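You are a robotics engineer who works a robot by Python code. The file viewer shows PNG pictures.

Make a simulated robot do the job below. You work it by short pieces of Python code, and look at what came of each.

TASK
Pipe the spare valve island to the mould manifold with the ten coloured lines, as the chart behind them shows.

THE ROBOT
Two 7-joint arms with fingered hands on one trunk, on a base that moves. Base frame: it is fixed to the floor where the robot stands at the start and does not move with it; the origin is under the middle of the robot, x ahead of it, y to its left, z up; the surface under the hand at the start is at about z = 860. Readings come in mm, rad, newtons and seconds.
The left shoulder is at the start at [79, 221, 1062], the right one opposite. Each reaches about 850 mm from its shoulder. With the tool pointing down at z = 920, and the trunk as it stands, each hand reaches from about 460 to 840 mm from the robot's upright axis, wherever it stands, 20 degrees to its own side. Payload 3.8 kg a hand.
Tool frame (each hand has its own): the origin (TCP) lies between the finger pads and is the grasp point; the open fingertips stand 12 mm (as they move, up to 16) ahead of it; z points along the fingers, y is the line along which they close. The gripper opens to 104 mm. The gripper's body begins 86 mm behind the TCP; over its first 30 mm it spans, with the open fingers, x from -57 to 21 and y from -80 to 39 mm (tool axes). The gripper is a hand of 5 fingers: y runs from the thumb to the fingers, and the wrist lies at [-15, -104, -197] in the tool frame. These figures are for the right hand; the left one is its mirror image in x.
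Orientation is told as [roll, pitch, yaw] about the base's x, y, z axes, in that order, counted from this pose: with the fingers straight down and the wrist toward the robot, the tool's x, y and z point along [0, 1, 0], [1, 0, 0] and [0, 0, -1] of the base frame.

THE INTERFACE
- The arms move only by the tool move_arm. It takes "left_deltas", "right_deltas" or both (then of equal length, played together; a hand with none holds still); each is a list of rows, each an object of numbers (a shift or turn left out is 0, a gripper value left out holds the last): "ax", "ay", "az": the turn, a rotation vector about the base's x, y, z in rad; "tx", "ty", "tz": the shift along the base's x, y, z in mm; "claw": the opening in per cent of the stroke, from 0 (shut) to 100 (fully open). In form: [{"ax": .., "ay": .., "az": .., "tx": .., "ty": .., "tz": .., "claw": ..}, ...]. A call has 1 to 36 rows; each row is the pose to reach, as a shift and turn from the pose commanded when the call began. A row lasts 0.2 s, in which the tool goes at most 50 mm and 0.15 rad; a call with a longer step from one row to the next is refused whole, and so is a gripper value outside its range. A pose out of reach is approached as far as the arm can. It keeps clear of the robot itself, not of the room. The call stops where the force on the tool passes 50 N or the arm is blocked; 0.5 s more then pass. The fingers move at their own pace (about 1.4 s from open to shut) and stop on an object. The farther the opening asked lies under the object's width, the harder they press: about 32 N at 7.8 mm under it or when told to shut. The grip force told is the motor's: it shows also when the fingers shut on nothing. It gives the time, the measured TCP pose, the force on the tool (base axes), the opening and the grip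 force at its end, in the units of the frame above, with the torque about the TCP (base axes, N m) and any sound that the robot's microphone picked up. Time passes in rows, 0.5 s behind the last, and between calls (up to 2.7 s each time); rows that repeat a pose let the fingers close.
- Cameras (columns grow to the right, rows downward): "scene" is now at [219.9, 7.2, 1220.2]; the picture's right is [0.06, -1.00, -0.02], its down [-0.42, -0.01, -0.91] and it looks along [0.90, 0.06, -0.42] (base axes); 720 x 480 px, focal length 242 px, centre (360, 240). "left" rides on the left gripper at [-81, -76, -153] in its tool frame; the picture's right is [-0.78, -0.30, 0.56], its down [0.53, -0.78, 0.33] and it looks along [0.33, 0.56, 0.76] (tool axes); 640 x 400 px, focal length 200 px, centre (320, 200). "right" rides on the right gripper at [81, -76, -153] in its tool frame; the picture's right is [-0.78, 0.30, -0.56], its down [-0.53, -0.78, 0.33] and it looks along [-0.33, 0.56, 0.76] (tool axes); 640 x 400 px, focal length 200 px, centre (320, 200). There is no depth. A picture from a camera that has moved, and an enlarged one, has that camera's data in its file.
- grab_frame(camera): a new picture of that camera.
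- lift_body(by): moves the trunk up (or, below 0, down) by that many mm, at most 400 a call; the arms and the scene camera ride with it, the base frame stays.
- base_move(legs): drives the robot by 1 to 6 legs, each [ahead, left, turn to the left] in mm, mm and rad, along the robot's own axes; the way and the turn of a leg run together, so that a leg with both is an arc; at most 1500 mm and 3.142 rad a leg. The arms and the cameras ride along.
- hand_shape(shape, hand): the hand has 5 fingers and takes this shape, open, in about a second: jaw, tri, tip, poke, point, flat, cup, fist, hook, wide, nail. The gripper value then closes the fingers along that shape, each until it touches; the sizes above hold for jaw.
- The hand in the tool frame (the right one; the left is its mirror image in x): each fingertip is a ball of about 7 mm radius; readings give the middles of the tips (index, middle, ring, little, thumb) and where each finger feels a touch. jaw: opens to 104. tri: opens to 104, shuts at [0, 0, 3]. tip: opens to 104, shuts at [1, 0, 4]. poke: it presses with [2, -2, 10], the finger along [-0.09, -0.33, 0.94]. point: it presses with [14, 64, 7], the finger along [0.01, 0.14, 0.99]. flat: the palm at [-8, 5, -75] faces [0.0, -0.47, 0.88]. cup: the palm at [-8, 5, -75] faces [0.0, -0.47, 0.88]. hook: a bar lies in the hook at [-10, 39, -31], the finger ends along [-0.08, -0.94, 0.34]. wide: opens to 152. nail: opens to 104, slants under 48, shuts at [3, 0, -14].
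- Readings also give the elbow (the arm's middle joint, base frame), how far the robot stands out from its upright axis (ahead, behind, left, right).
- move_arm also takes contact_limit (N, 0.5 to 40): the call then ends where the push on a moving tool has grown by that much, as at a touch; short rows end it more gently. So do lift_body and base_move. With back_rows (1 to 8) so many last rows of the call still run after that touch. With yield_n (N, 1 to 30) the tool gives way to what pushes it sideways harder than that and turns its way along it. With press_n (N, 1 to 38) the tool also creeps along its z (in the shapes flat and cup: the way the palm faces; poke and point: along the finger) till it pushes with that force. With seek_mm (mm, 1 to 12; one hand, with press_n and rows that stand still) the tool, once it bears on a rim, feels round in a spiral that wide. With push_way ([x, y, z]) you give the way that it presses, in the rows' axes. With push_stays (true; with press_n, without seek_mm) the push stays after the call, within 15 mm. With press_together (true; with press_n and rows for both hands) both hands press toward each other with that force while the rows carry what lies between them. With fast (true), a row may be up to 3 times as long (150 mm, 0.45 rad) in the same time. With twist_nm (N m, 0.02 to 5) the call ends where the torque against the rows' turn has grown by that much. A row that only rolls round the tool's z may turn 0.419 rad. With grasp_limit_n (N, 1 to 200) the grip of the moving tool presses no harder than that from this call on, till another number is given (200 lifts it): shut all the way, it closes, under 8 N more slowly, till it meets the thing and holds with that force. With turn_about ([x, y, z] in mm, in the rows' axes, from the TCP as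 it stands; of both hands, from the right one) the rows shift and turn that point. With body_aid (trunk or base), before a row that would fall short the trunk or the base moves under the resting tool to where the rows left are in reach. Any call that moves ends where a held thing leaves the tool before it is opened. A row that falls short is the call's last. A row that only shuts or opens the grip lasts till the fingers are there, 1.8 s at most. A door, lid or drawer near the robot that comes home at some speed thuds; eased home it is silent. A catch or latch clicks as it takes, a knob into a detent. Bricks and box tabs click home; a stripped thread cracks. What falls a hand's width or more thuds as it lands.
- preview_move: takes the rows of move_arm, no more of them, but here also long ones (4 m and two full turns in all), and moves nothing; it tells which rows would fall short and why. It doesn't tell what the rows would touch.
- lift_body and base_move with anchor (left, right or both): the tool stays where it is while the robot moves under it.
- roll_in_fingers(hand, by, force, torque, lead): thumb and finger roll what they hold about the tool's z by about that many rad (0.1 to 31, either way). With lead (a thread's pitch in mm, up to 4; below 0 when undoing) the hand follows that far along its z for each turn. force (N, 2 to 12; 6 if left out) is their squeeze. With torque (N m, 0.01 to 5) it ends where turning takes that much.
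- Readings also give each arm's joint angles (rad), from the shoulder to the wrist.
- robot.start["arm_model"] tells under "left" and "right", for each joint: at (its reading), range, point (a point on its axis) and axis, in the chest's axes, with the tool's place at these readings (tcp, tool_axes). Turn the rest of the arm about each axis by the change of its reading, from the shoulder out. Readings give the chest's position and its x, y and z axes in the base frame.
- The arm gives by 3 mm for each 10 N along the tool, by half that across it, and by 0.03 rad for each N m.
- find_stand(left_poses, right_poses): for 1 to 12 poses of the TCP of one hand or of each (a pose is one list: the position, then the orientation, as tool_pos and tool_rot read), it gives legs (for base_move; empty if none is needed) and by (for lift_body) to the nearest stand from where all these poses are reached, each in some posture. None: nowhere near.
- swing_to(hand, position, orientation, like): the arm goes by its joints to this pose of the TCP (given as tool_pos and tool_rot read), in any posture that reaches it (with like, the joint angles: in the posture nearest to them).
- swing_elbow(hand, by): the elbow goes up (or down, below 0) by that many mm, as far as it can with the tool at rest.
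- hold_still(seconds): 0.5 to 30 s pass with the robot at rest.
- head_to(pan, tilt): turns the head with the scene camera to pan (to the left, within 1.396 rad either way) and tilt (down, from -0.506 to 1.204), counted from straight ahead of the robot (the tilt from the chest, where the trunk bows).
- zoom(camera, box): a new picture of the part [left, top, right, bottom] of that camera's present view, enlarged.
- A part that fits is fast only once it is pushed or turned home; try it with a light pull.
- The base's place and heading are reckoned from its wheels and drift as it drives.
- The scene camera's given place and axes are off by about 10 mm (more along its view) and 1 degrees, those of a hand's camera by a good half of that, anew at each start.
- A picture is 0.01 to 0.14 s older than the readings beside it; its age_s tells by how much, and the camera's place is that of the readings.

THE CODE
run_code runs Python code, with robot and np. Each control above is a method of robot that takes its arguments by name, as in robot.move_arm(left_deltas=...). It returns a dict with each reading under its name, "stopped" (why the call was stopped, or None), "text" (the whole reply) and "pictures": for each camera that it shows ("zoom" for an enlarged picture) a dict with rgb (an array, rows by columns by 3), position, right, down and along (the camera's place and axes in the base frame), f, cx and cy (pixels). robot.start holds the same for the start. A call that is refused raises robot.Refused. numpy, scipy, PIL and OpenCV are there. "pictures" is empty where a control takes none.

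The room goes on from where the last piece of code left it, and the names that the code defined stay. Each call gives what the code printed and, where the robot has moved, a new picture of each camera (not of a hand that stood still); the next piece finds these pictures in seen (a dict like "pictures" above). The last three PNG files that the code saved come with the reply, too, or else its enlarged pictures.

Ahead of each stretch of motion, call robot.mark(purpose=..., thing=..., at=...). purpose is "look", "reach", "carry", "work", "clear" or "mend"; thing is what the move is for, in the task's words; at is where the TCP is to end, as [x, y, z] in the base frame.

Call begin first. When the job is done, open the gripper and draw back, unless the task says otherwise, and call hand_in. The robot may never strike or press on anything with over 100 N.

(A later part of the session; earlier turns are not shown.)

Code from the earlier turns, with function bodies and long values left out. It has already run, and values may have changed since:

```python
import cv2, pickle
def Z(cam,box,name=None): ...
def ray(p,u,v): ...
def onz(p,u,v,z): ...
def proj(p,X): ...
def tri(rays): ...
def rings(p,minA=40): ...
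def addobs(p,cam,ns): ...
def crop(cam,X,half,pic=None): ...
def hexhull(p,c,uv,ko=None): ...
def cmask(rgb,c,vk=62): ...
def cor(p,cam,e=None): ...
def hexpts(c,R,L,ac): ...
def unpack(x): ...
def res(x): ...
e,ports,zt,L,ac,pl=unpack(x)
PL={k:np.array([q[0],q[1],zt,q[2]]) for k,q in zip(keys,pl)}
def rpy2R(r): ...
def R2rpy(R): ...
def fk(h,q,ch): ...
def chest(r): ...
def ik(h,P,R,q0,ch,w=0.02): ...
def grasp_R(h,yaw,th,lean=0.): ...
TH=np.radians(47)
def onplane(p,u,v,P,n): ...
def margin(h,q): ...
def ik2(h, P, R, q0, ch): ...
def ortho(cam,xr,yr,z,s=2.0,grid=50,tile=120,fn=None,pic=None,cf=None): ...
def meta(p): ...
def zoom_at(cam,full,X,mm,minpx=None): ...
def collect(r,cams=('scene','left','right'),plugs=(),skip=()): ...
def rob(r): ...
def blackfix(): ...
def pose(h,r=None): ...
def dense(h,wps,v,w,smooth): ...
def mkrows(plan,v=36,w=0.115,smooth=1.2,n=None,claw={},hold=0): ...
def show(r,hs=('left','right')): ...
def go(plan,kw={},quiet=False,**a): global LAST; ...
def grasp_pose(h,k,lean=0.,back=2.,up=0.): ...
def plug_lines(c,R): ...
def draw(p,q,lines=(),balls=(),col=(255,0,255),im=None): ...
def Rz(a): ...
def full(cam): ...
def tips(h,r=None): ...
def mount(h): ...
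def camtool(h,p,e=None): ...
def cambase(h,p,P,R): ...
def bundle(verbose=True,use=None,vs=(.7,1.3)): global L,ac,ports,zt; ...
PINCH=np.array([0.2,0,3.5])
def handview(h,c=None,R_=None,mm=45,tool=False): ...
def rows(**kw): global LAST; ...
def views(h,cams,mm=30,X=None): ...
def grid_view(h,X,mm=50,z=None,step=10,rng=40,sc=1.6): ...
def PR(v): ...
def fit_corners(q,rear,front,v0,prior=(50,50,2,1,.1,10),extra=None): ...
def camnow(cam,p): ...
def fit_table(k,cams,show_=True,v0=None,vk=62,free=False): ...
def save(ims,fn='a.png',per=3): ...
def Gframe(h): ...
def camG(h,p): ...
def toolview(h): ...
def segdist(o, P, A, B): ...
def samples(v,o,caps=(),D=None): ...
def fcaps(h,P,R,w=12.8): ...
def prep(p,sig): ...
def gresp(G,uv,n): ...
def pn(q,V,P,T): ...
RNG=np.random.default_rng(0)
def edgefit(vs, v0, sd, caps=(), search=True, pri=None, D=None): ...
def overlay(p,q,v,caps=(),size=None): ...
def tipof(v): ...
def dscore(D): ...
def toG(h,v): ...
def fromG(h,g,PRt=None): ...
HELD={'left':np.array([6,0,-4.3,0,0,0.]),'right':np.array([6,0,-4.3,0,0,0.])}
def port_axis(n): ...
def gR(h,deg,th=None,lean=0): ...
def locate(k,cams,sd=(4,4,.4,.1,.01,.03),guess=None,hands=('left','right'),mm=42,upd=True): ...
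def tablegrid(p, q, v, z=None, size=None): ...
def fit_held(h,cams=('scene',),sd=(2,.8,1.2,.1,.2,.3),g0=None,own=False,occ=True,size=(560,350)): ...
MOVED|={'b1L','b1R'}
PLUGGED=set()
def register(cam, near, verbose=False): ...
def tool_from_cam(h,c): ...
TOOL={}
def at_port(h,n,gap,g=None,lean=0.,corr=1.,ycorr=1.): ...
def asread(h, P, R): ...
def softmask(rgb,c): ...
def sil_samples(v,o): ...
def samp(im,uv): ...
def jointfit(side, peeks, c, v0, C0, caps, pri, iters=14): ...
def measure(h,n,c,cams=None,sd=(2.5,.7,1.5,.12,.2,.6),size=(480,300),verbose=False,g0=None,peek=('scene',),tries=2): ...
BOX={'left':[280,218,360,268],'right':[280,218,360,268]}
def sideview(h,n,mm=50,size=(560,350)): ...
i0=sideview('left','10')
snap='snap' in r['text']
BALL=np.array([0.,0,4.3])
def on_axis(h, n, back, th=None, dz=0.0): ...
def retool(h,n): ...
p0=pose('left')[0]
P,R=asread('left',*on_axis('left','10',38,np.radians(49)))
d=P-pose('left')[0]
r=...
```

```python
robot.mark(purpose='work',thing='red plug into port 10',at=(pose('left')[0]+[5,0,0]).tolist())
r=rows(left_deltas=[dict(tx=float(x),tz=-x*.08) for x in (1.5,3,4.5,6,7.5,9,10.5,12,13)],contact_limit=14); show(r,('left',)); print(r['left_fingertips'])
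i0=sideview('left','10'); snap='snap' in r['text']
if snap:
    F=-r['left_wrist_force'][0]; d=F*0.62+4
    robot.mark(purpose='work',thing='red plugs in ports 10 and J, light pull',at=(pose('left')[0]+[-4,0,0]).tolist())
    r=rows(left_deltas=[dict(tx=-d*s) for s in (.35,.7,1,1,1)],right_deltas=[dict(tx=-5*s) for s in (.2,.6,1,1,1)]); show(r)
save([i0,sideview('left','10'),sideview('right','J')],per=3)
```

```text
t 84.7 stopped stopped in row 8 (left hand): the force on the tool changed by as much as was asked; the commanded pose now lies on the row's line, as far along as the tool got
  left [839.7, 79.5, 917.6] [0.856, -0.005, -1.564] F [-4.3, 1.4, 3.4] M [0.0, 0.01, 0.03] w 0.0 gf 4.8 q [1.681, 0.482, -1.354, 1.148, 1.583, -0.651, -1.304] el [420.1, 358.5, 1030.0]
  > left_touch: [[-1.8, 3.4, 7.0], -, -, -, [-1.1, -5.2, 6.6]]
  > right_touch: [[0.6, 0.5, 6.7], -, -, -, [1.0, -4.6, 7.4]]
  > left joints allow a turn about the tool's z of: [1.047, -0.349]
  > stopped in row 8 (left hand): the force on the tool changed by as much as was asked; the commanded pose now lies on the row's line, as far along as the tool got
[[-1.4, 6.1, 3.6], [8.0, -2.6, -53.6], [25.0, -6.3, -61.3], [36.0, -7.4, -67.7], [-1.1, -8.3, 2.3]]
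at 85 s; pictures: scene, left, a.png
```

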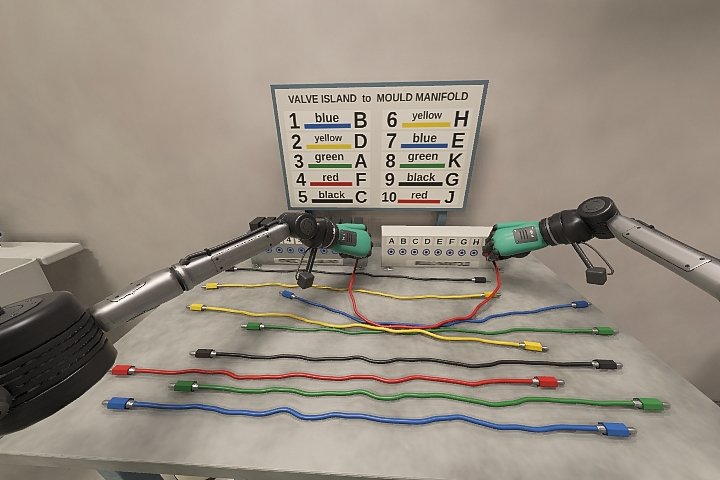

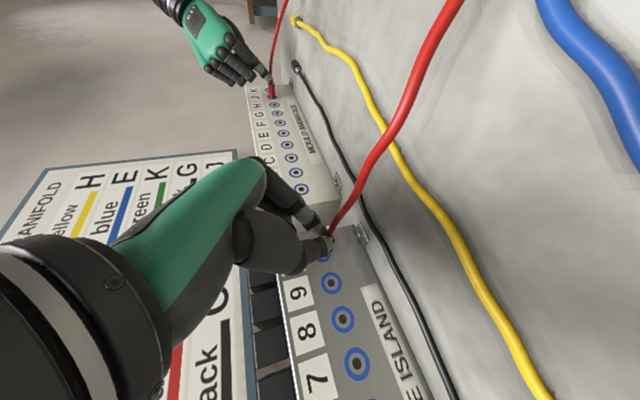

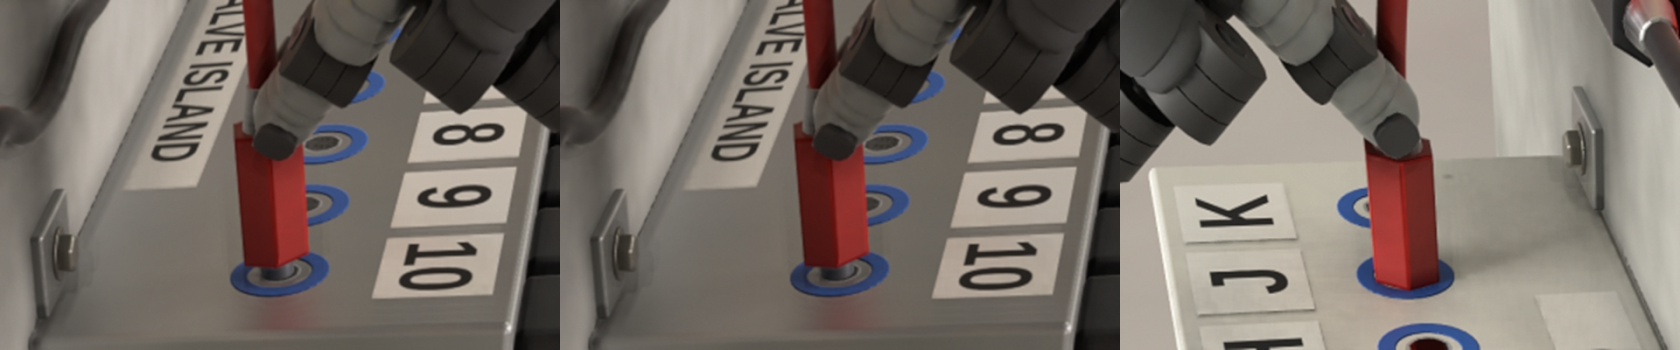

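```python
retool('left','10'); TH2=np.radians(56)
P,R=asread('left',*on_axis('left','10',38,TH2,dz=-2))
robot.mark(purpose='mend',thing='red plug in port 10',at=P.tolist())
p0=pose('left')[0]
r=go({'left':[(p0+[-4.5,0,1.5],None),(P+[-1,0,3],R)]},n=4,claw={'left':{0:13}})
retool('left','10'); P,R=asread('left',*on_axis('left','10',38,TH2,dz=-2)); d=P-pose('left')[0]; print('left over',d)
r=rows(left_deltas=[dict(tx=d[0],ty=d[1],tz=d[2]),dict(tx=d[0],ty=d[1],tz=d[2],claw=0)],grasp_limit_n=12); show(r,('left',)); print(r['left_fingertips'])
i0=sideview('left','10')
robot.mark(purpose='work',thing='red plug into port 10',at=(pose('left')[0]+[6,0,0]).tolist())
r=rows(left_deltas=[dict(tx=float(x),tz=-x*.12) for x in (2,4,6,8,10,12,14,15.5,17,18.5,20)],contact_limit=23); show(r,('left',)); print(r['left_fingertips'])
save([i0,sideview('left','10'),cv2.resize(Z('left',BOX['left'])['rgb'],(560,350))],per=3)
```

```text
t 86.6 stopped None
  left [836.8, 81.7, 909.7] [0.979, 0.003, -1.553] F [0.8, -0.1, 0.5] M [0.01, -0.02, 0.0] w 15.8 gf 0.1 q [1.648, 0.546, -1.391, 1.271, 1.429, -0.51, -1.213] el [410.3, 377.5, 1022.6]
  > right_touch: [[2.5, 0.6, 7.2], -, -, -, [0.5, -4.6, 6.6]]
  > left joints allow a turn about the tool's z of: [2.443, -1.571]
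left over [-1.37 -1.92  0.81]
t 87.9 stopped None
  left [836.1, 80.5, 910.9] [0.979, 0.003, -1.553] F [-0.9, 0.9, 0.3] M [0.0, 0.01, -0.01] w 4.9 gf 11.8 q [1.651, 0.548, -1.393, 1.279, 1.419, -0.511, -1.199] el [412.1, 378.2, 1024.3]
  > left_touch: [[-1.4, 3.3, 5.7], -, -, -, [-0.2, -4.3, 4.2]]
  > right_touch: [[2.3, 0.8, 7.4], -, -, -, [1.6, -4.7, 6.9]]
  > left joints allow a turn about the tool's z of: [2.443, -1.571]
[[-1.2, 7.4, 4.2], [7.8, -3.9, -50.2], [25.4, -6.8, -58.4], [36.2, -7.9, -64.8], [0.6, -9.9, 1.8]]
t 90.3 stopped stopped in row 9 (left hand): the force on the tool changed by as much as was asked; the commanded pose now lies on the row's line, as far along as the tool got
  left [839.7, 78.1, 910.5] [0.969, 0.002, -1.558] F [-7.4, 1.3, 1.7] M [0.01, 0.04, 0.02] w 5.9 gf 12.0 q [1.644, 0.524, -1.375, 1.237, 1.454, -0.525, -1.246] el [414.7, 370.2, 1025.2]
  > left_touch: [[-2.1, 2.9, 4.5], -, -, -, [-1.0, -5.8, 4.3]]
  > right_touch: [[2.4, 1.5, 7.3], -, -, -, [0.6, -4.1, 7.4]]
  > left joints allow a turn about the tool's z of: [2.269, -1.571]
  > stopped in row 9 (left hand): the force on the tool changed by as much as was asked; the commanded pose now lies on the row's line, as far along as the tool got
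[[-1.8, 7.3, 3.1], [7.7, -3.1, -59.3], [25.1, -4.5, -66.2], [37.1, -5.0, -69.9], [-1.2, -11.1, 2.1]]
at 90 s; pictures: scene, left, a.png
```

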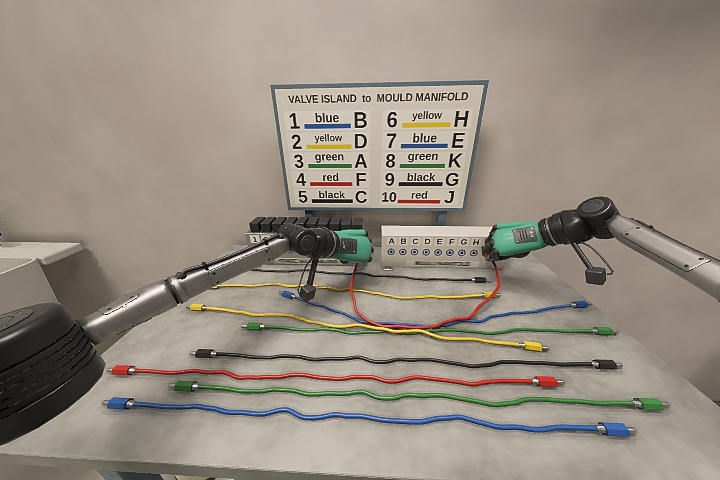

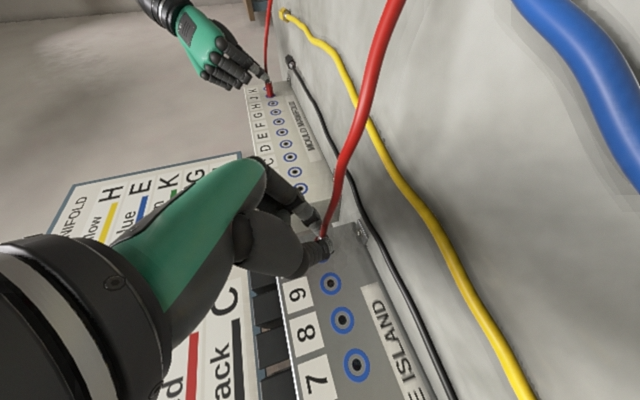

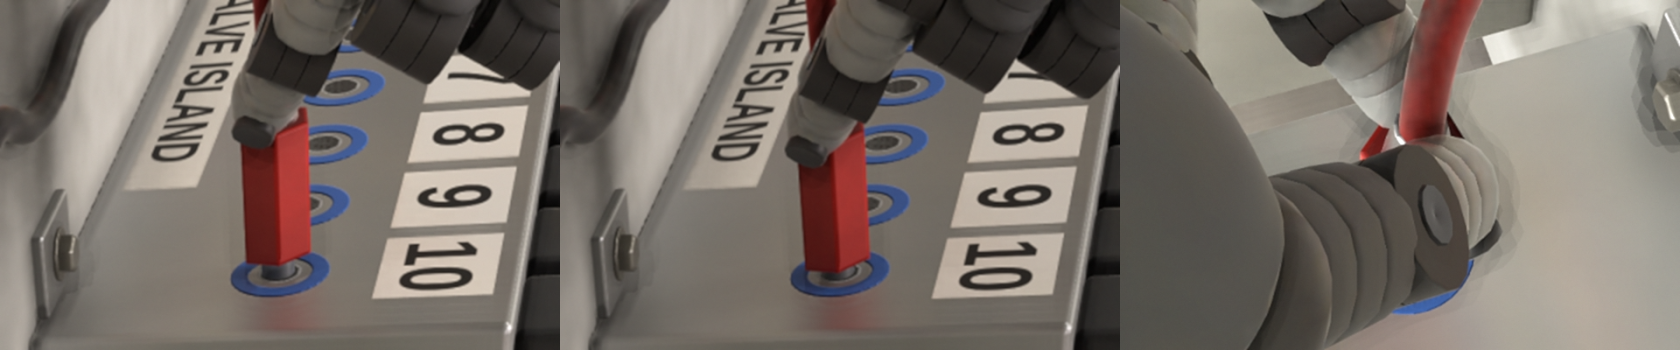

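```python
r=rows(left_deltas=[dict(tx=10*s,ty=2.0*s,tz=0.5*s) for s in (.25,.5,.75,1,1,1)]); show(r,('left',)); print(r['left_fingertips'])
save([sideview('left','10'),cv2.resize(Z('left',BOX['left'])['rgb'],(560,350))],per=3)
```

```text
t 91.5 stopped None
  left [844.8, 78.5, 912.7] [0.97, 0.0, -1.563] F [-19.6, 0.5, 1.0] M [-0.04, 0.06, 0.01] w 6.0 gf 12.3 q [1.639, 0.504, -1.358, 1.197, 1.491, -0.532, -1.302] el [417.3, 360.9, 1019.6]
  > left_mean force: [-19.88, -0.12, 1.6]
  > left_touch: [[-1.9, 4.0, 5.6], -, -, -, [-1.6, -5.6, 3.9]]
  > right_mean force: [1.37, -0.38, -0.69]
  > right_touch: [[0.3, 1.5, 6.4], -, -, -, [0.9, -4.9, 6.9]]
  > left joints allow a turn about the tool's z of: [1.396, -0.175]
  > heard: snap
[[-3.3, 7.1, 3.4], [7.7, -3.1, -59.3], [25.1, -4.5, -66.2], [37.1, -5.0, -69.9], [-1.2, -11.1, 2.1]]
at 92 s; pictures: scene, left, a.png
```

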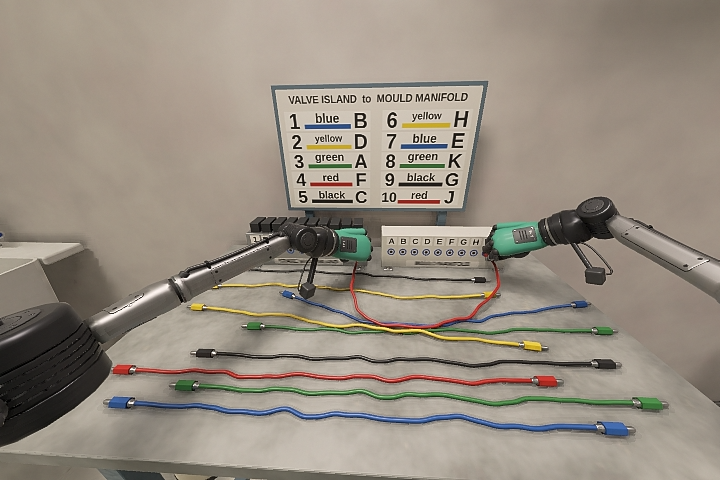

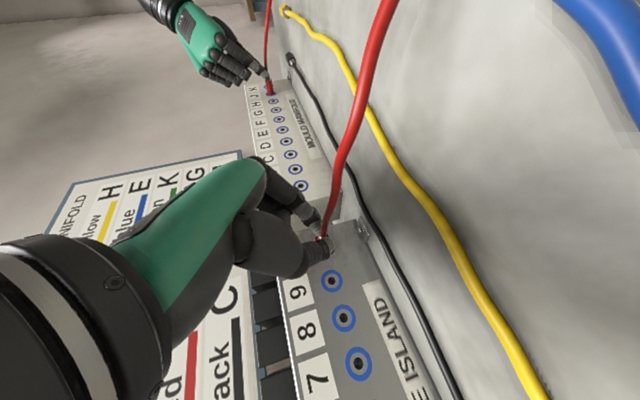

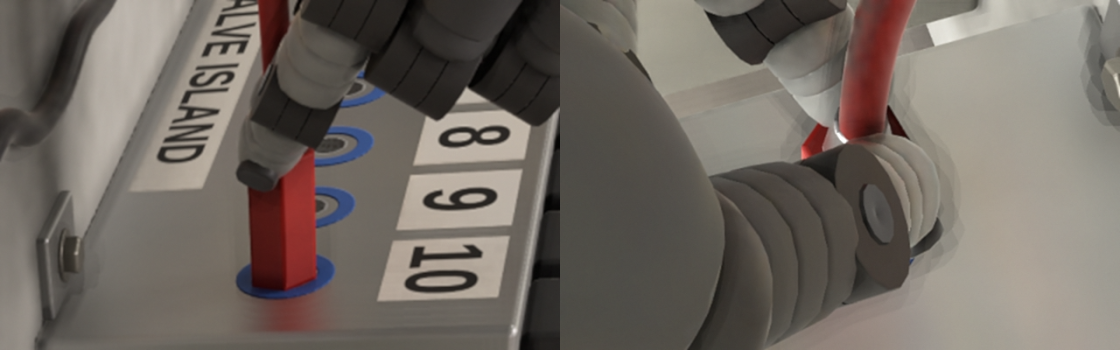

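```python
robot.mark(purpose='work',thing='red plugs in ports 10 and J, light pull',at=(pose('left')[0]+[-6,0,0]).tolist())
r=rows(left_deltas=[dict(tx=-17*s,ty=-1.5*s,tz=1.5*s) for s in (.3,.6,.85,1,1,1)],right_deltas=[dict(tx=-4.5*s) for s in (.1,.3,.7,1,1,1)]); show(r)
save([sideview('left','10'),sideview('right','J')],per=3)
```

```text
t 93.1 stopped None
  left [838.3, 80.4, 911.8] [0.981, 0.002, -1.557] F [6.7, -1.7, 0.1] M [0.02, -0.03, 0.0] w 2.3 gf 12.4 q [1.639, 0.541, -1.368, 1.265, 1.428, -0.518, -1.227] el [412.4, 373.8, 1019.6]
  right [841.5, -265.8, 914.5] [-0.756, -0.002, 1.594] F [4.2, -0.2, 2.6] M [0.01, -0.02, 0.01] w 0.0 gf 4.8 q [1.693, 0.707, -1.248, 0.792, 2.075, -1.042, -1.974] el [392.1, -364.0, 1041.3]
  > left_mean force: [7.04, -0.89, 1.35]
  > left_touch: [[-1.2, 2.9, 5.5], -, -, -, [-0.5, -3.7, 4.0]]
  > right_mean force: [3.12, 0.24, 2.26]
  > right_touch: [[0.7, 2.0, 7.4], -, -, -, [-0.7, -5.4, 7.0]]
  > left joints allow a turn about the tool's z of: [2.443, -1.571]
  > right joints allow a turn about the tool's z of: [0.873, -0.349]
at 93 s; pictures: scene, left, a.png
```

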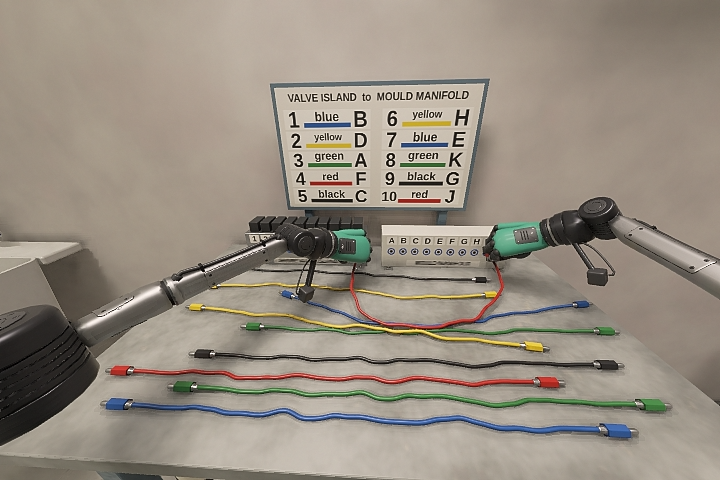

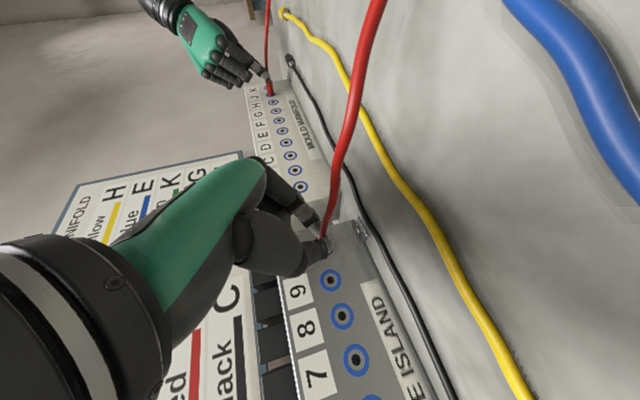

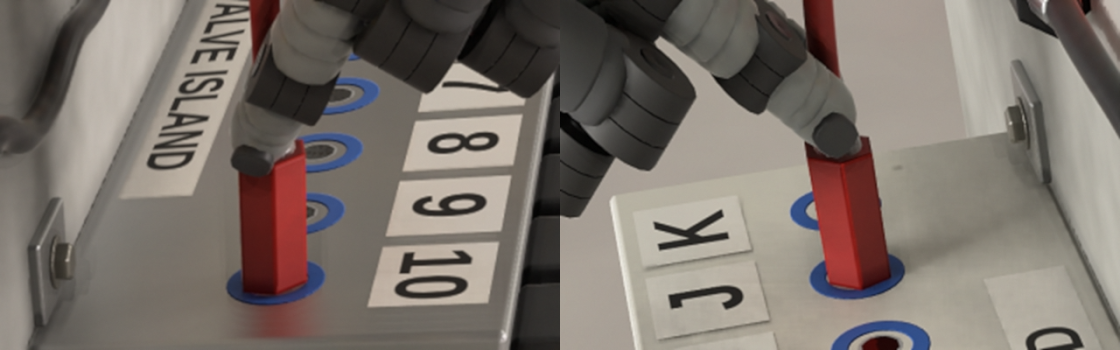

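```python
PLUGGED|={'10','J'}
o=ortho('scene',(560,900),(-450,500),zt-3,s=1.5,fn='a.png')
ims=[]
for k,cams,g in (('k1L',('scene',),(836,443,89)),('k1R',('scene','right'),(820,-234,-88))):
    v,vs,im=locate(k,cams,guess=g); ims+=im
save(ims,'b.png',per=3)
```

```text
k1L [843.8 449.1 867.4] [87.7 -0.1 -0.2] moved [7.8 6.1] [(17, 110)]
k1R [ 814.5 -235.1  866.6] [-91.3  -0.6   2.1] moved [-5.5 -1.1] [(83, 112), (78, 113)]
at 93 s; pictures: a.png, b.png
```

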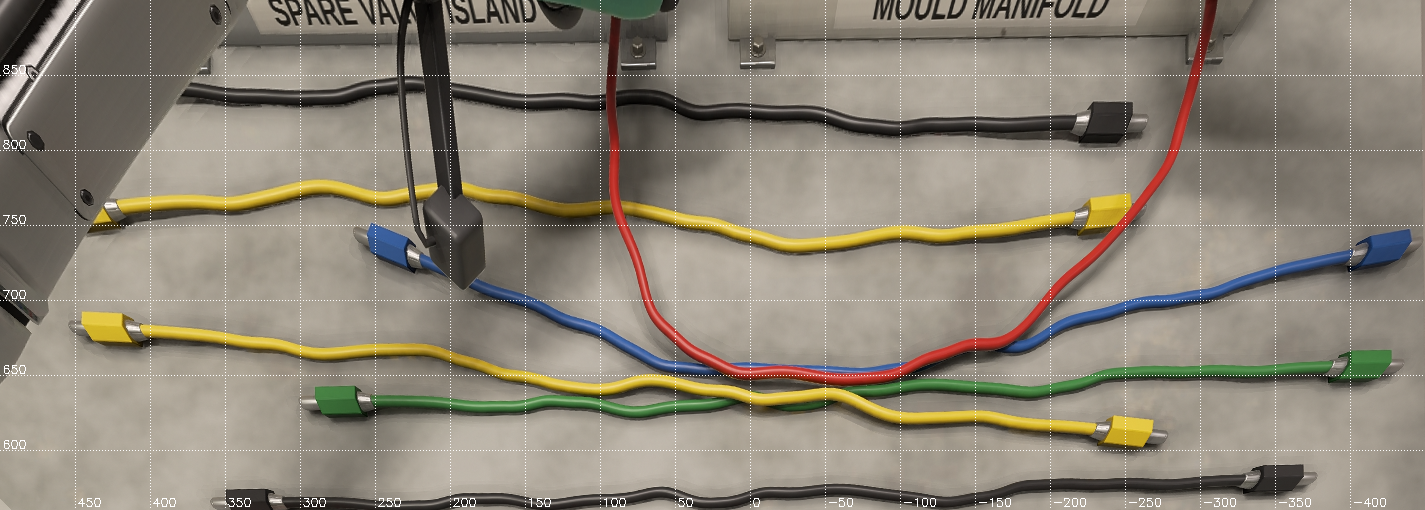

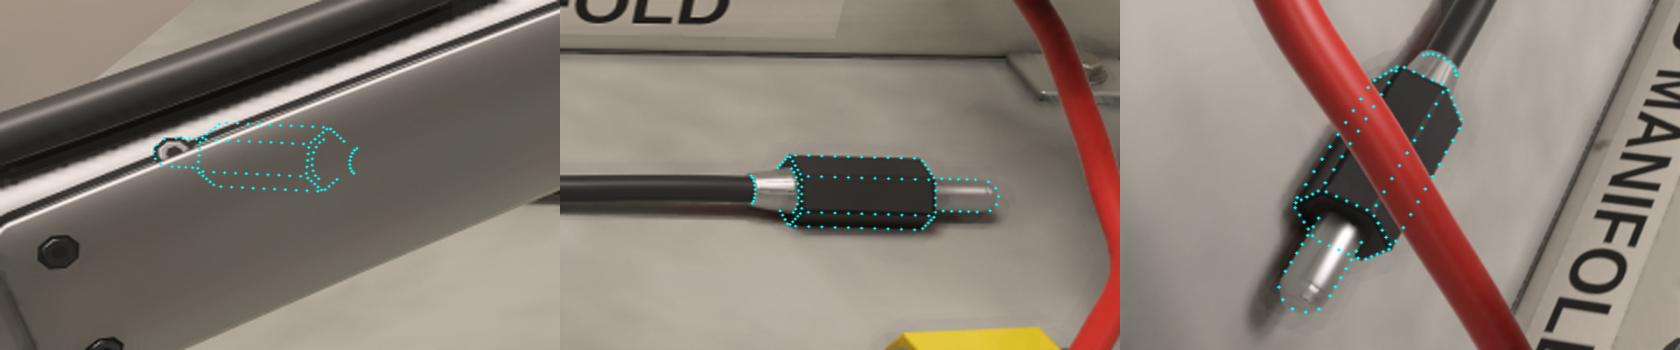

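```python
from scipy.ndimage import distance_transform_edt
def tubeDT(cam,c,box=None):
    p=full(cam) if box is None else Z(cam,box); m=softmask(p['rgb'],c)>.5
    return camnow(cam,p),(distance_transform_edt(~m)-distance_transform_edt(m)).astype(np.float32)
def trace(c,start,d0,views_,n=30,step=10):
    pts=[np.array(start,float)]; d=np.array(d0,float)
    for i in range(n):
        cand=d+RNG.normal(0,.28,(3000,3)); cand/=np.linalg.norm(cand,axis=1,keepdims=True); X=pts[-1]+step*cand; cost=(1-cand@d)*6+np.maximum(zt-4-X[:,2],0)*3
        for q,D in views_:
            uv=proj(q,X); H,W=D.shape; w=(X-q['position'])@q['along']; ok=(uv[:,0]>1)&(uv[:,0]<W-1)&(uv[:,1]>1)&(uv[:,1]<H-1)&(w>10)
            cost+=np.where(ok,np.minimum(samp(D,uv)*w/q['f']+3,8),3)
        j=cost.argmin(); pts.append(X[j]); d=cand[j]
    return np.array(pts)
vw=[tubeDT('scene','r',[320,225,540,372]),tubeDT('right','r'),tubeDT('left','r')]
print(trace('r',[832,-267.5,909],[-1,0,-.1],vw,n=24).round()[::2].tolist())
print(trace('r',[830,80.5,909],[-1,0,-.1],vw,n=24).round()[::2].tolist())
ims=[]
for k,cams,g in (('y1R',('scene','right'),(754,-236,-84)),('b1L',('scene',),(735,240,62)),('b1R',('scene',),(730,-418,-80))):
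    v,vs,im=locate(k,cams,guess=g,sd=(5,5,.4,.12,.01,.03)); ims+=im
PL['k1L']=np.array([835.5,444,zt,np.radians(89)])
save(ims,'b.png',per=2)
```

```text
[[832.0, -268.0, 909.0], [813.0, -267.0, 903.0], [794.0, -265.0, 899.0], [775.0, -261.0, 894.0], [756.0, -257.0, 889.0], [740.0, -246.0, 884.0], [725.0, -233.0, 882.0], [712.0, -218.0, 879.0], [700.0, -203.0, 876.0], [685.0, -189.0, 874.0], [671.0, -176.0, 873.0], [659.0, -159.0, 876.0], [651.0, -143.0, 882.0]]
[[830.0, 80.0, 909.0], [810.0, 83.0, 907.0], [791.0, 85.0, 903.0], [771.0, 86.0, 903.0], [751.0, 84.0, 900.0], [731.0, 85.0, 898.0], [713.0, 81.0, 894.0], [696.0, 72.0, 887.0], [679.0, 65.0, 878.0], [666.0, 51.0, 875.0], [655.0, 35.0, 873.0], [644.0, 18.0, 875.0], [634.0, 2.0, 880.0]]
y1R [ 753.5 -233.7  866.5] [-82.9   0.2   0.1] moved [-0.5  2.3] [(72, 111), (76, 113)]
b1L [730.6 236.1 867.1] [67.9  0.   1.4] moved [-4.4 -3.9] [(98, 110)]
b1R [ 728.9 -415.1  867.1] [-79.9  -0.   -1.1] moved [-1.1  2.9] [(92, 108)]
at 93 s; pictures: b.png
```

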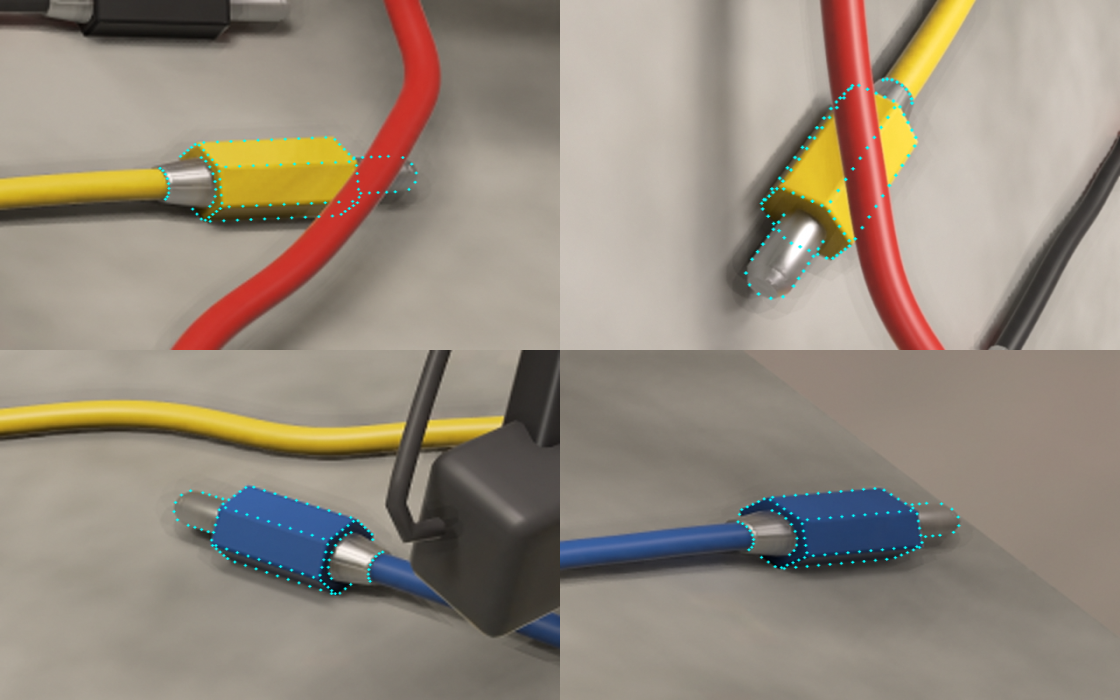

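```python
SG={'left':1,'right':-1}; HS=('left','right')
def pick_pose(h,k,up=1.8,back=21.3,lean=0.,dyaw=0.):
    c=PL[k][:3].copy(); c[2]=zt; yaw=PL[k][3]; R=grasp_R(h,yaw+np.radians(dyaw),TH,np.radians(lean)); s=np.array([np.cos(yaw),np.sin(yaw),0])
    return c-back*s+[0,0,up]-R@PINCH,R
def close_on(hs):
    kw={h+'_deltas':[{},{},dict(claw=0),{}] for h in hs}
    r=rows(**kw,press_n=1.3,push_way=[0,0,-1],grasp_limit_n=10); brief(r,hs); return r
def brief(r,hs=HS):
    print('t',r['time'],r['stopped'] or '',*[l for l in r['text'].split('\n') if l.startswith('heard') or 'reach' in l])
    for h in hs:
        print(' ',h,r[h+'_tool_pos'],'F',r.get(h+'_mean force',r[h+'_wrist_force']),'w',r[h+'_grip_width'],'gf',r[h+'_gripper_force'],'touch',[t for t in r.get(h+'_touch',[]) if t is not None and t!='-'],'q4',r[h+'_joint angles'][3],'elz',r[h+'_elbow'][2])
def maxF(r,hs=HS): return max(np.linalg.norm(r[h+'_wrist_force']) for h in hs)
Pl,Rl=pick_pose('left','b1L'); Pr,Rr=pick_pose('right','k1R')
pl0,_=pose('left'); pr0,_=pose('right')
robot.mark(purpose='clear',thing='far red line',at=(pr0+[-20,0,30]).tolist())
r=rows(left_deltas=[dict(tx=2,claw=15),dict(tx=2),dict(tx=-4,tz=12),dict(tx=-14,tz=28)],right_deltas=[dict(tx=2,claw=15),dict(tx=2),dict(tx=-4,tz=12),dict(tx=-14,tz=28)]); brief(r)
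robot.mark(purpose='reach',thing='left plug of the far blue line and right plug of the far black line',at=Pr.tolist())
r=go({'left':[([775,130,960],gR('left',28)),(Pl+[5,-5,60],Rl),(Pl+[0,0,16],Rl)],
      'right':[([802,-245,958],gR('right',-40)),(Pr+[-4,0,70],Rr),(Pr+[0,0,16],Rr)]},v=30,quiet=True); brief(r)
ims=[]
for h,k in (('left','b1L'),('right','k1R')):
    v,vs,im=locate(k,(h,),sd=(2,2,.5,.05,.01,.03),hands=(h,)); ims+=im
save(ims,per=2)
```

```text
t 94.4 
  left [822.3, 79.4, 939.4] F [0.0, 0.1, -0.1] w 18.5 gf 0.0 touch [] q4 1.361 elz 1032.6
  right [825.2, -266.3, 943.5] F [1.1, -0.5, -0.1] w 14.9 gf 0.1 touch [] q4 0.915 elz 1051.6
t 99.1 
  left [721.5, 214.2, 886.4] F [-0.7, 0.4, 0.7] w 18.4 gf 0.1 touch [] q4 1.761 elz 1032.1
  right [815.5, -211.0, 887.5] F [-0.3, 1.1, 0.4] w 14.9 gf 0.1 touch [] q4 0.953 elz 1053.3
b1L [731.  235.3 867.2] [67.8  0.1 -0.8] moved [ 0.4 -0.7] [(69, 78)]
k1R [ 814.3 -234.8  867.4] [-90.5  -0.    0.6] moved [-0.1  0.3] [(68, 78)]
at 99 s; pictures: scene, right, left, a.png
```

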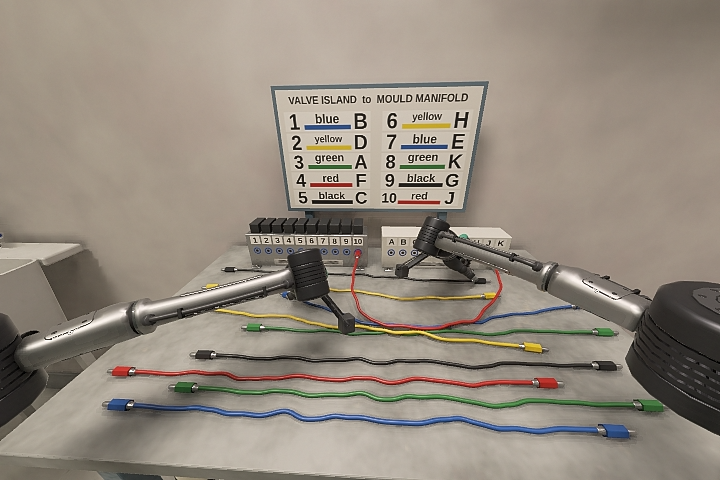

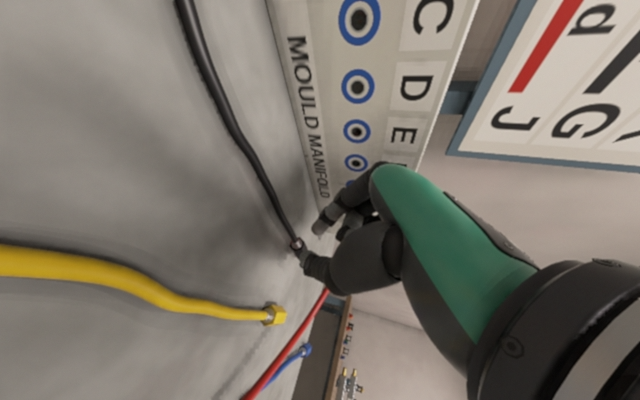

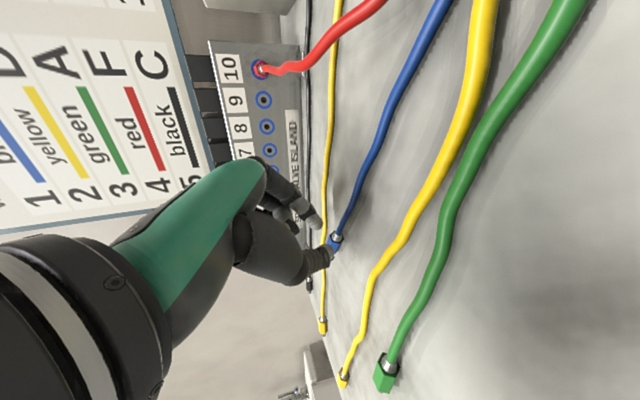

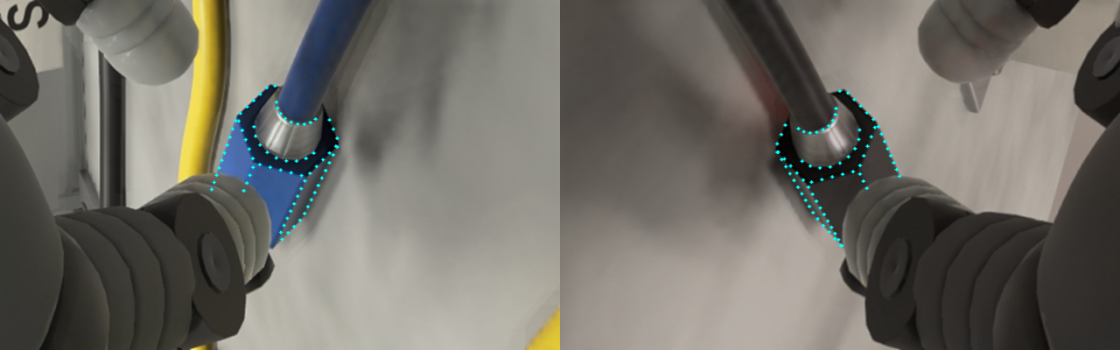

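```python
def pick(ks,poses=None):
    T=poses or {h:pick_pose(h,k) for h,k in ks.items()}
    r=go({h:[T[h]] for h in T},v=8,quiet=True)
    if maxF(r,T)>5: brief(r,T); print('contact on the way down'); return False
    close_on(tuple(T)); MOVED.update(ks.values()); return True
def lift(hs,d=(0,0,24)):
    r=go({h:[(pose(h)[0]+d,None)] for h in hs},v=10,quiet=True); brief(r,hs); return r
robot.mark(purpose='reach',thing='left plug of the far blue line and right plug of the far black line',at=pick_pose('right','k1R')[0].tolist())
if pick({'left':'b1L','right':'k1R'}):
    robot.mark(purpose='carry',thing='far blue line to port 7, far black line to port C',at=(pose('right')[0]+[0,0,24]).tolist())
    r=lift(HS)
    ims=[]
    for h in HS:
        v,g,im=fit_held(h,g0=[24.5,0,-5,0,0,0]); HELD[h]=g; ims+=im
    save(ims,per=2)
```

```text
t 103.0 
  left [721.1, 212.7, 871.9] F [-0.16, 0.01, 0.87] w 0.6 gf 4.6 touch [[-2.8, 5.0, 9.1], [-0.1, -3.2, 6.3]] q4 1.751 elz 1025.2
  right [814.8, -210.7, 871.9] F [0.53, 0.06, 1.7] w 0.1 gf 4.4 touch [[1.2, 1.9, 6.2], [1.5, -5.3, 6.8]] q4 0.988 elz 1052.2
t 105.3 
  left [721.7, 213.3, 895.9] F [-0.5, 0.2, -0.2] w 0.0 gf 5.2 touch [[-0.3, 2.0, 7.9], [-0.1, -4.1, 6.4]] q4 1.763 elz 1033.7
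  right [814.2, -211.2, 894.3] F [0.4, -0.4, -0.7] w 0.1 gf 4.7 touch [[1.0, 0.6, 6.5], [1.2, -5.9, 7.0]] q4 1.002 elz 1060.7
left G ferrule [ 4.4 -0.4 -4.8] [ -1.3  12.9 -15.2] [(12, 34)] tip [741.5 258.7 880.6] +- [1.6 0.7 1.2] axis [66.7 13.1]
right G ferrule [ 6.7 -0.5 -6.2] [ 1.1 -0.8  4.8] [(71, 94)] tip [ 814.1 -264.2  888.7] +- [0.7 0.4 0.4] axis [-89.4  -0.9]
at 105 s; pictures: scene, right, left, a.png
```

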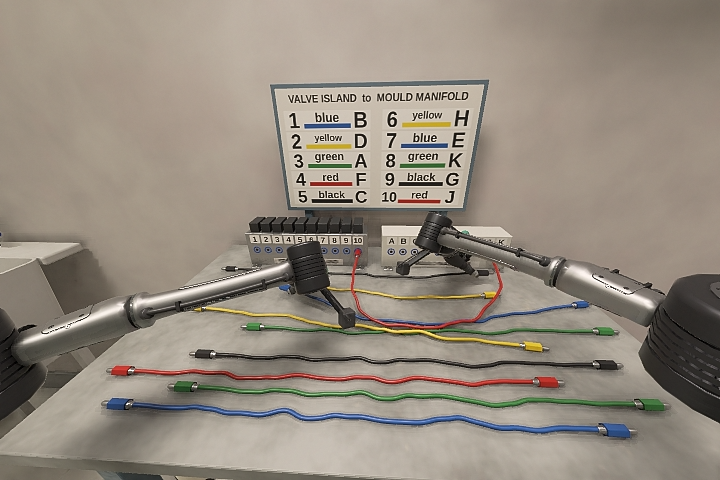

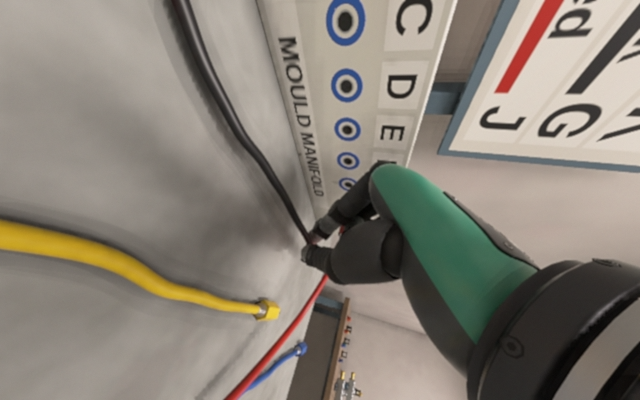

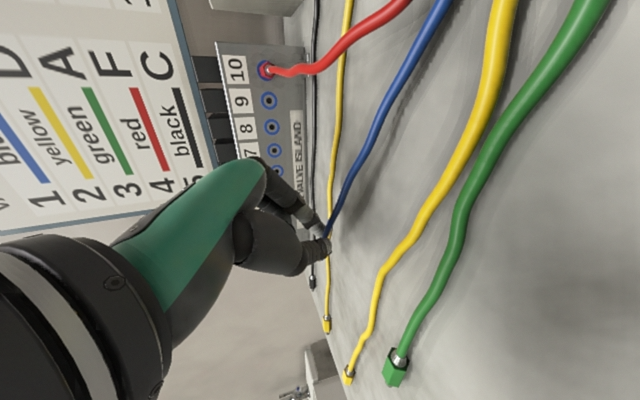

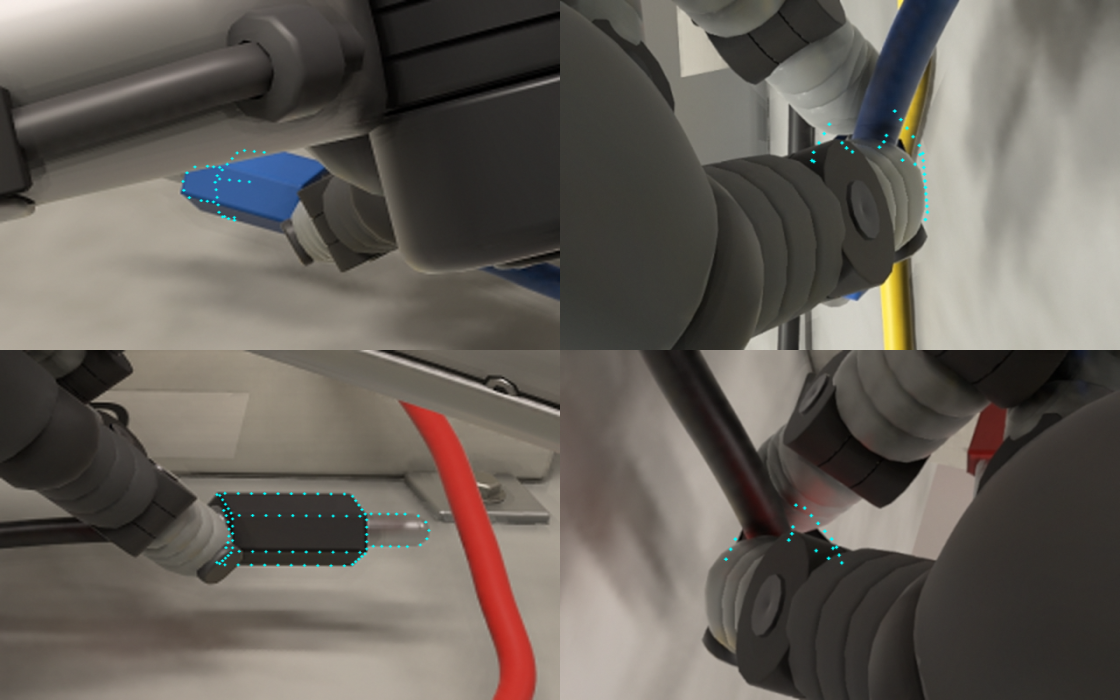

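```python
GNOM=np.array([25.5,0,-6,0,0,0.]); HELD['left']=GNOM.copy(); HELD['right']=GNOM.copy()
Pl,Rl=at_port('left','7',14); Pr,Rr=at_port('right','C',14)
robot.mark(purpose='carry',thing='far blue line to port 7, far black line to port C',at=Pr.tolist())
r=go({'left':[([730,205,925],gR('left',48)),([760,182,932],gR('left',14)),(Pl,Rl)],
      'right':[([803,-184,900],gR('right',-84)),([772,-160,935],gR('right',-58,50)),([742,-110,945],gR('right',-24,51)),([770,-80,932],gR('right',-3,49)),(Pr,Rr)]},v=17,w=0.085,smooth=2,quiet=True); brief(r)
def both(ns,cs,**kw):
    ims=[]
    for h in ns:
        try: ims+=measure(h,ns[h],cs[h],tries=1,**kw)[1]
        except Exception as ex: print(h,'fit failed',ex)
    save(ims,per=3)
NS={'left':'7','right':'C'}; CS={'left':'b','right':'k'}
both(NS,CS)
```

```text
t 111.3 
  left [808.1, 175.7, 915.9] F [-1.2, 0.0, -0.4] w 0.0 gf 4.5 touch [[0.4, 2.3, 7.9], [-1.0, -3.9, 7.0]] q4 1.34 elz 1039.1
  right [809.3, -75.9, 916.4] F [0.1, -1.1, -0.1] w 0.1 gf 4.4 touch [[1.0, 2.0, 7.4], [0.1, -5.2, 7.2]] q4 1.321 elz 1065.9
left 7 pinch [ 5.7 -0.2 -6.5] [ 8.3 -1.3 -0.2] port-tip [13.2 -7.1  0. ] axis [ 9.  -1.3] alt y [(-7.1, 74)] tool-read [ 0.2  0.3 -0.1]
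right C pinch [ 3.  -0.6 -6.2] [-1.  -1.   7.9] port-tip [15.6  1.4 -0.5] axis [-0.4 -1. ] alt y [(1.4, 78)] tool-read [ 1.1 -0.1 -0.2]
at 111 s; pictures: scene, right, left, a.png
```

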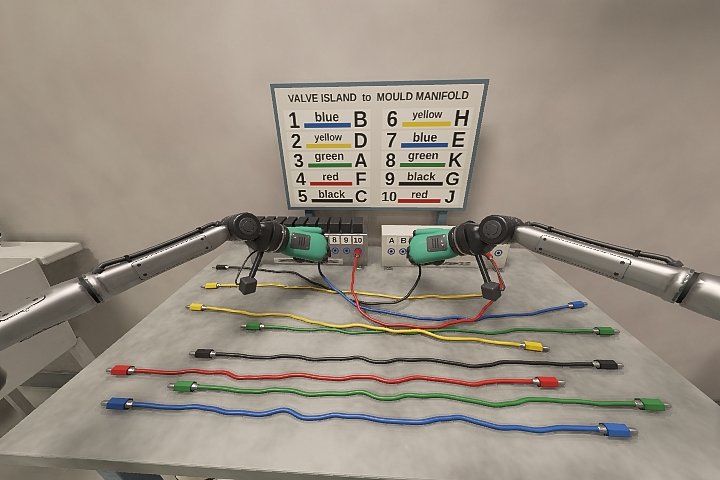

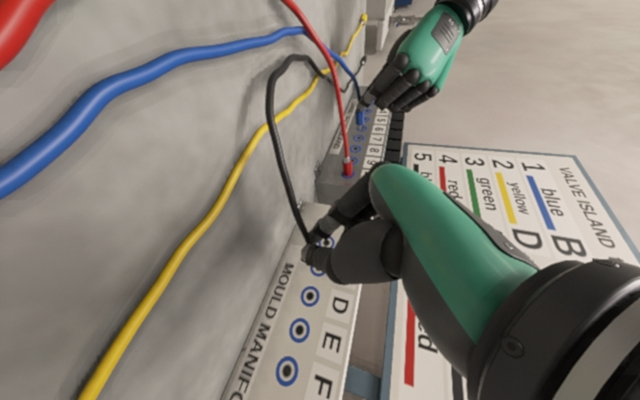

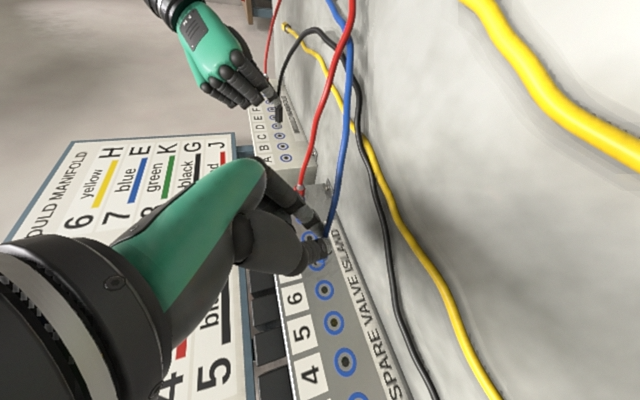

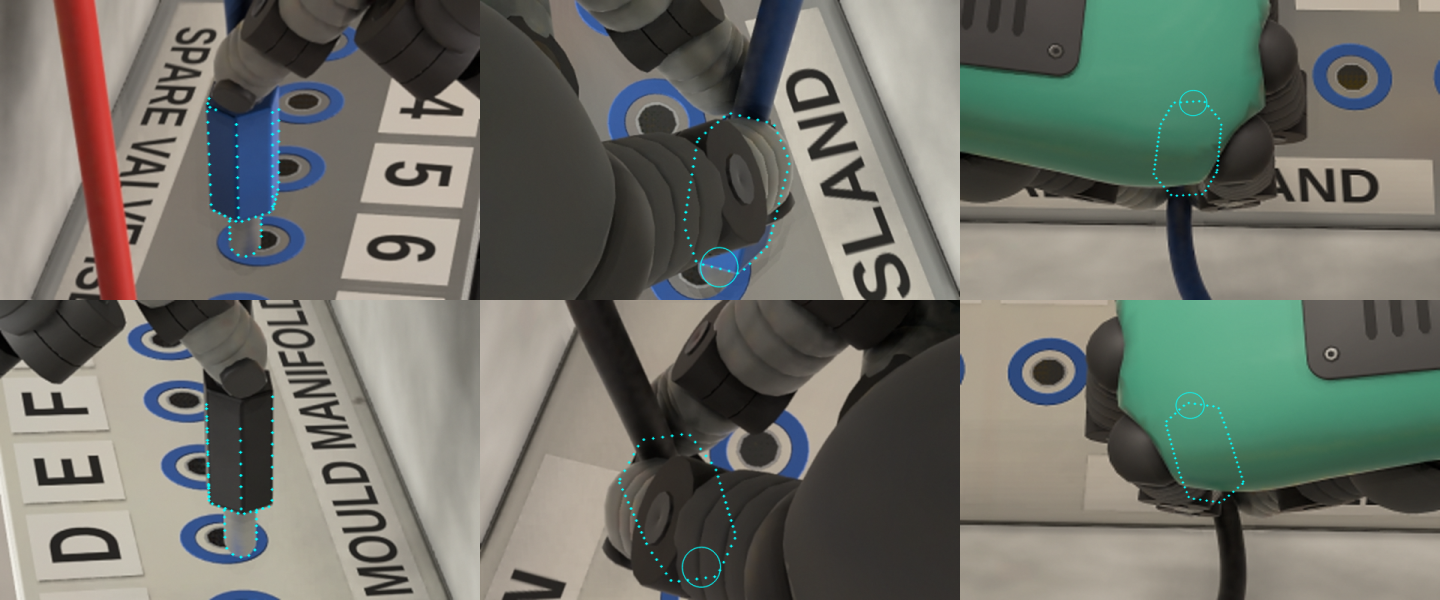

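```python
def align(ns,gap=3.5,**kw):
    T={h:asread(h,*at_port(h,n,gap,**kw)) for h,n in ns.items()}
    r=go({h:[T[h]] for h in T},v=7,w=0.06,quiet=True); brief(r,tuple(ns)); return r
r=align(NS); both(NS,CS,sd=(1,.7,1,.06,.06,.2))
```

```text
t 113.0 
  left [818.2, 175.9, 916.6] F [0.1, 0.1, -0.2] w 0.0 gf 4.5 touch [[0.2, 3.0, 8.1], [-0.3, -3.4, 7.2]] q4 1.14 elz 1031.9
  right [822.4, -74.7, 917.7] F [-0.4, 0.1, 0.2] w 0.1 gf 4.6 touch [[0.7, 1.9, 6.5], [1.9, -4.8, 6.4]] q4 1.215 elz 1062.0
left 7 pinch [ 5.3 -0.8 -6.2] [ 8.  -1.2 -0.3] port-tip [2.8 2.7 0.4] axis [0.1 0. ] alt y [(2.7, 76)] tool-read [ 0.5 -0.7 -0.2]
right C pinch [ 3.5 -0.4 -5.9] [-4.3 -0.2  7.4] port-tip [ 2.5  2.6 -0.1] axis [-3.   0.9] alt y [(2.6, 68)] tool-read [ 0.9 -0.6 -0.5]
at 113 s; pictures: scene, right, left, a.png
```

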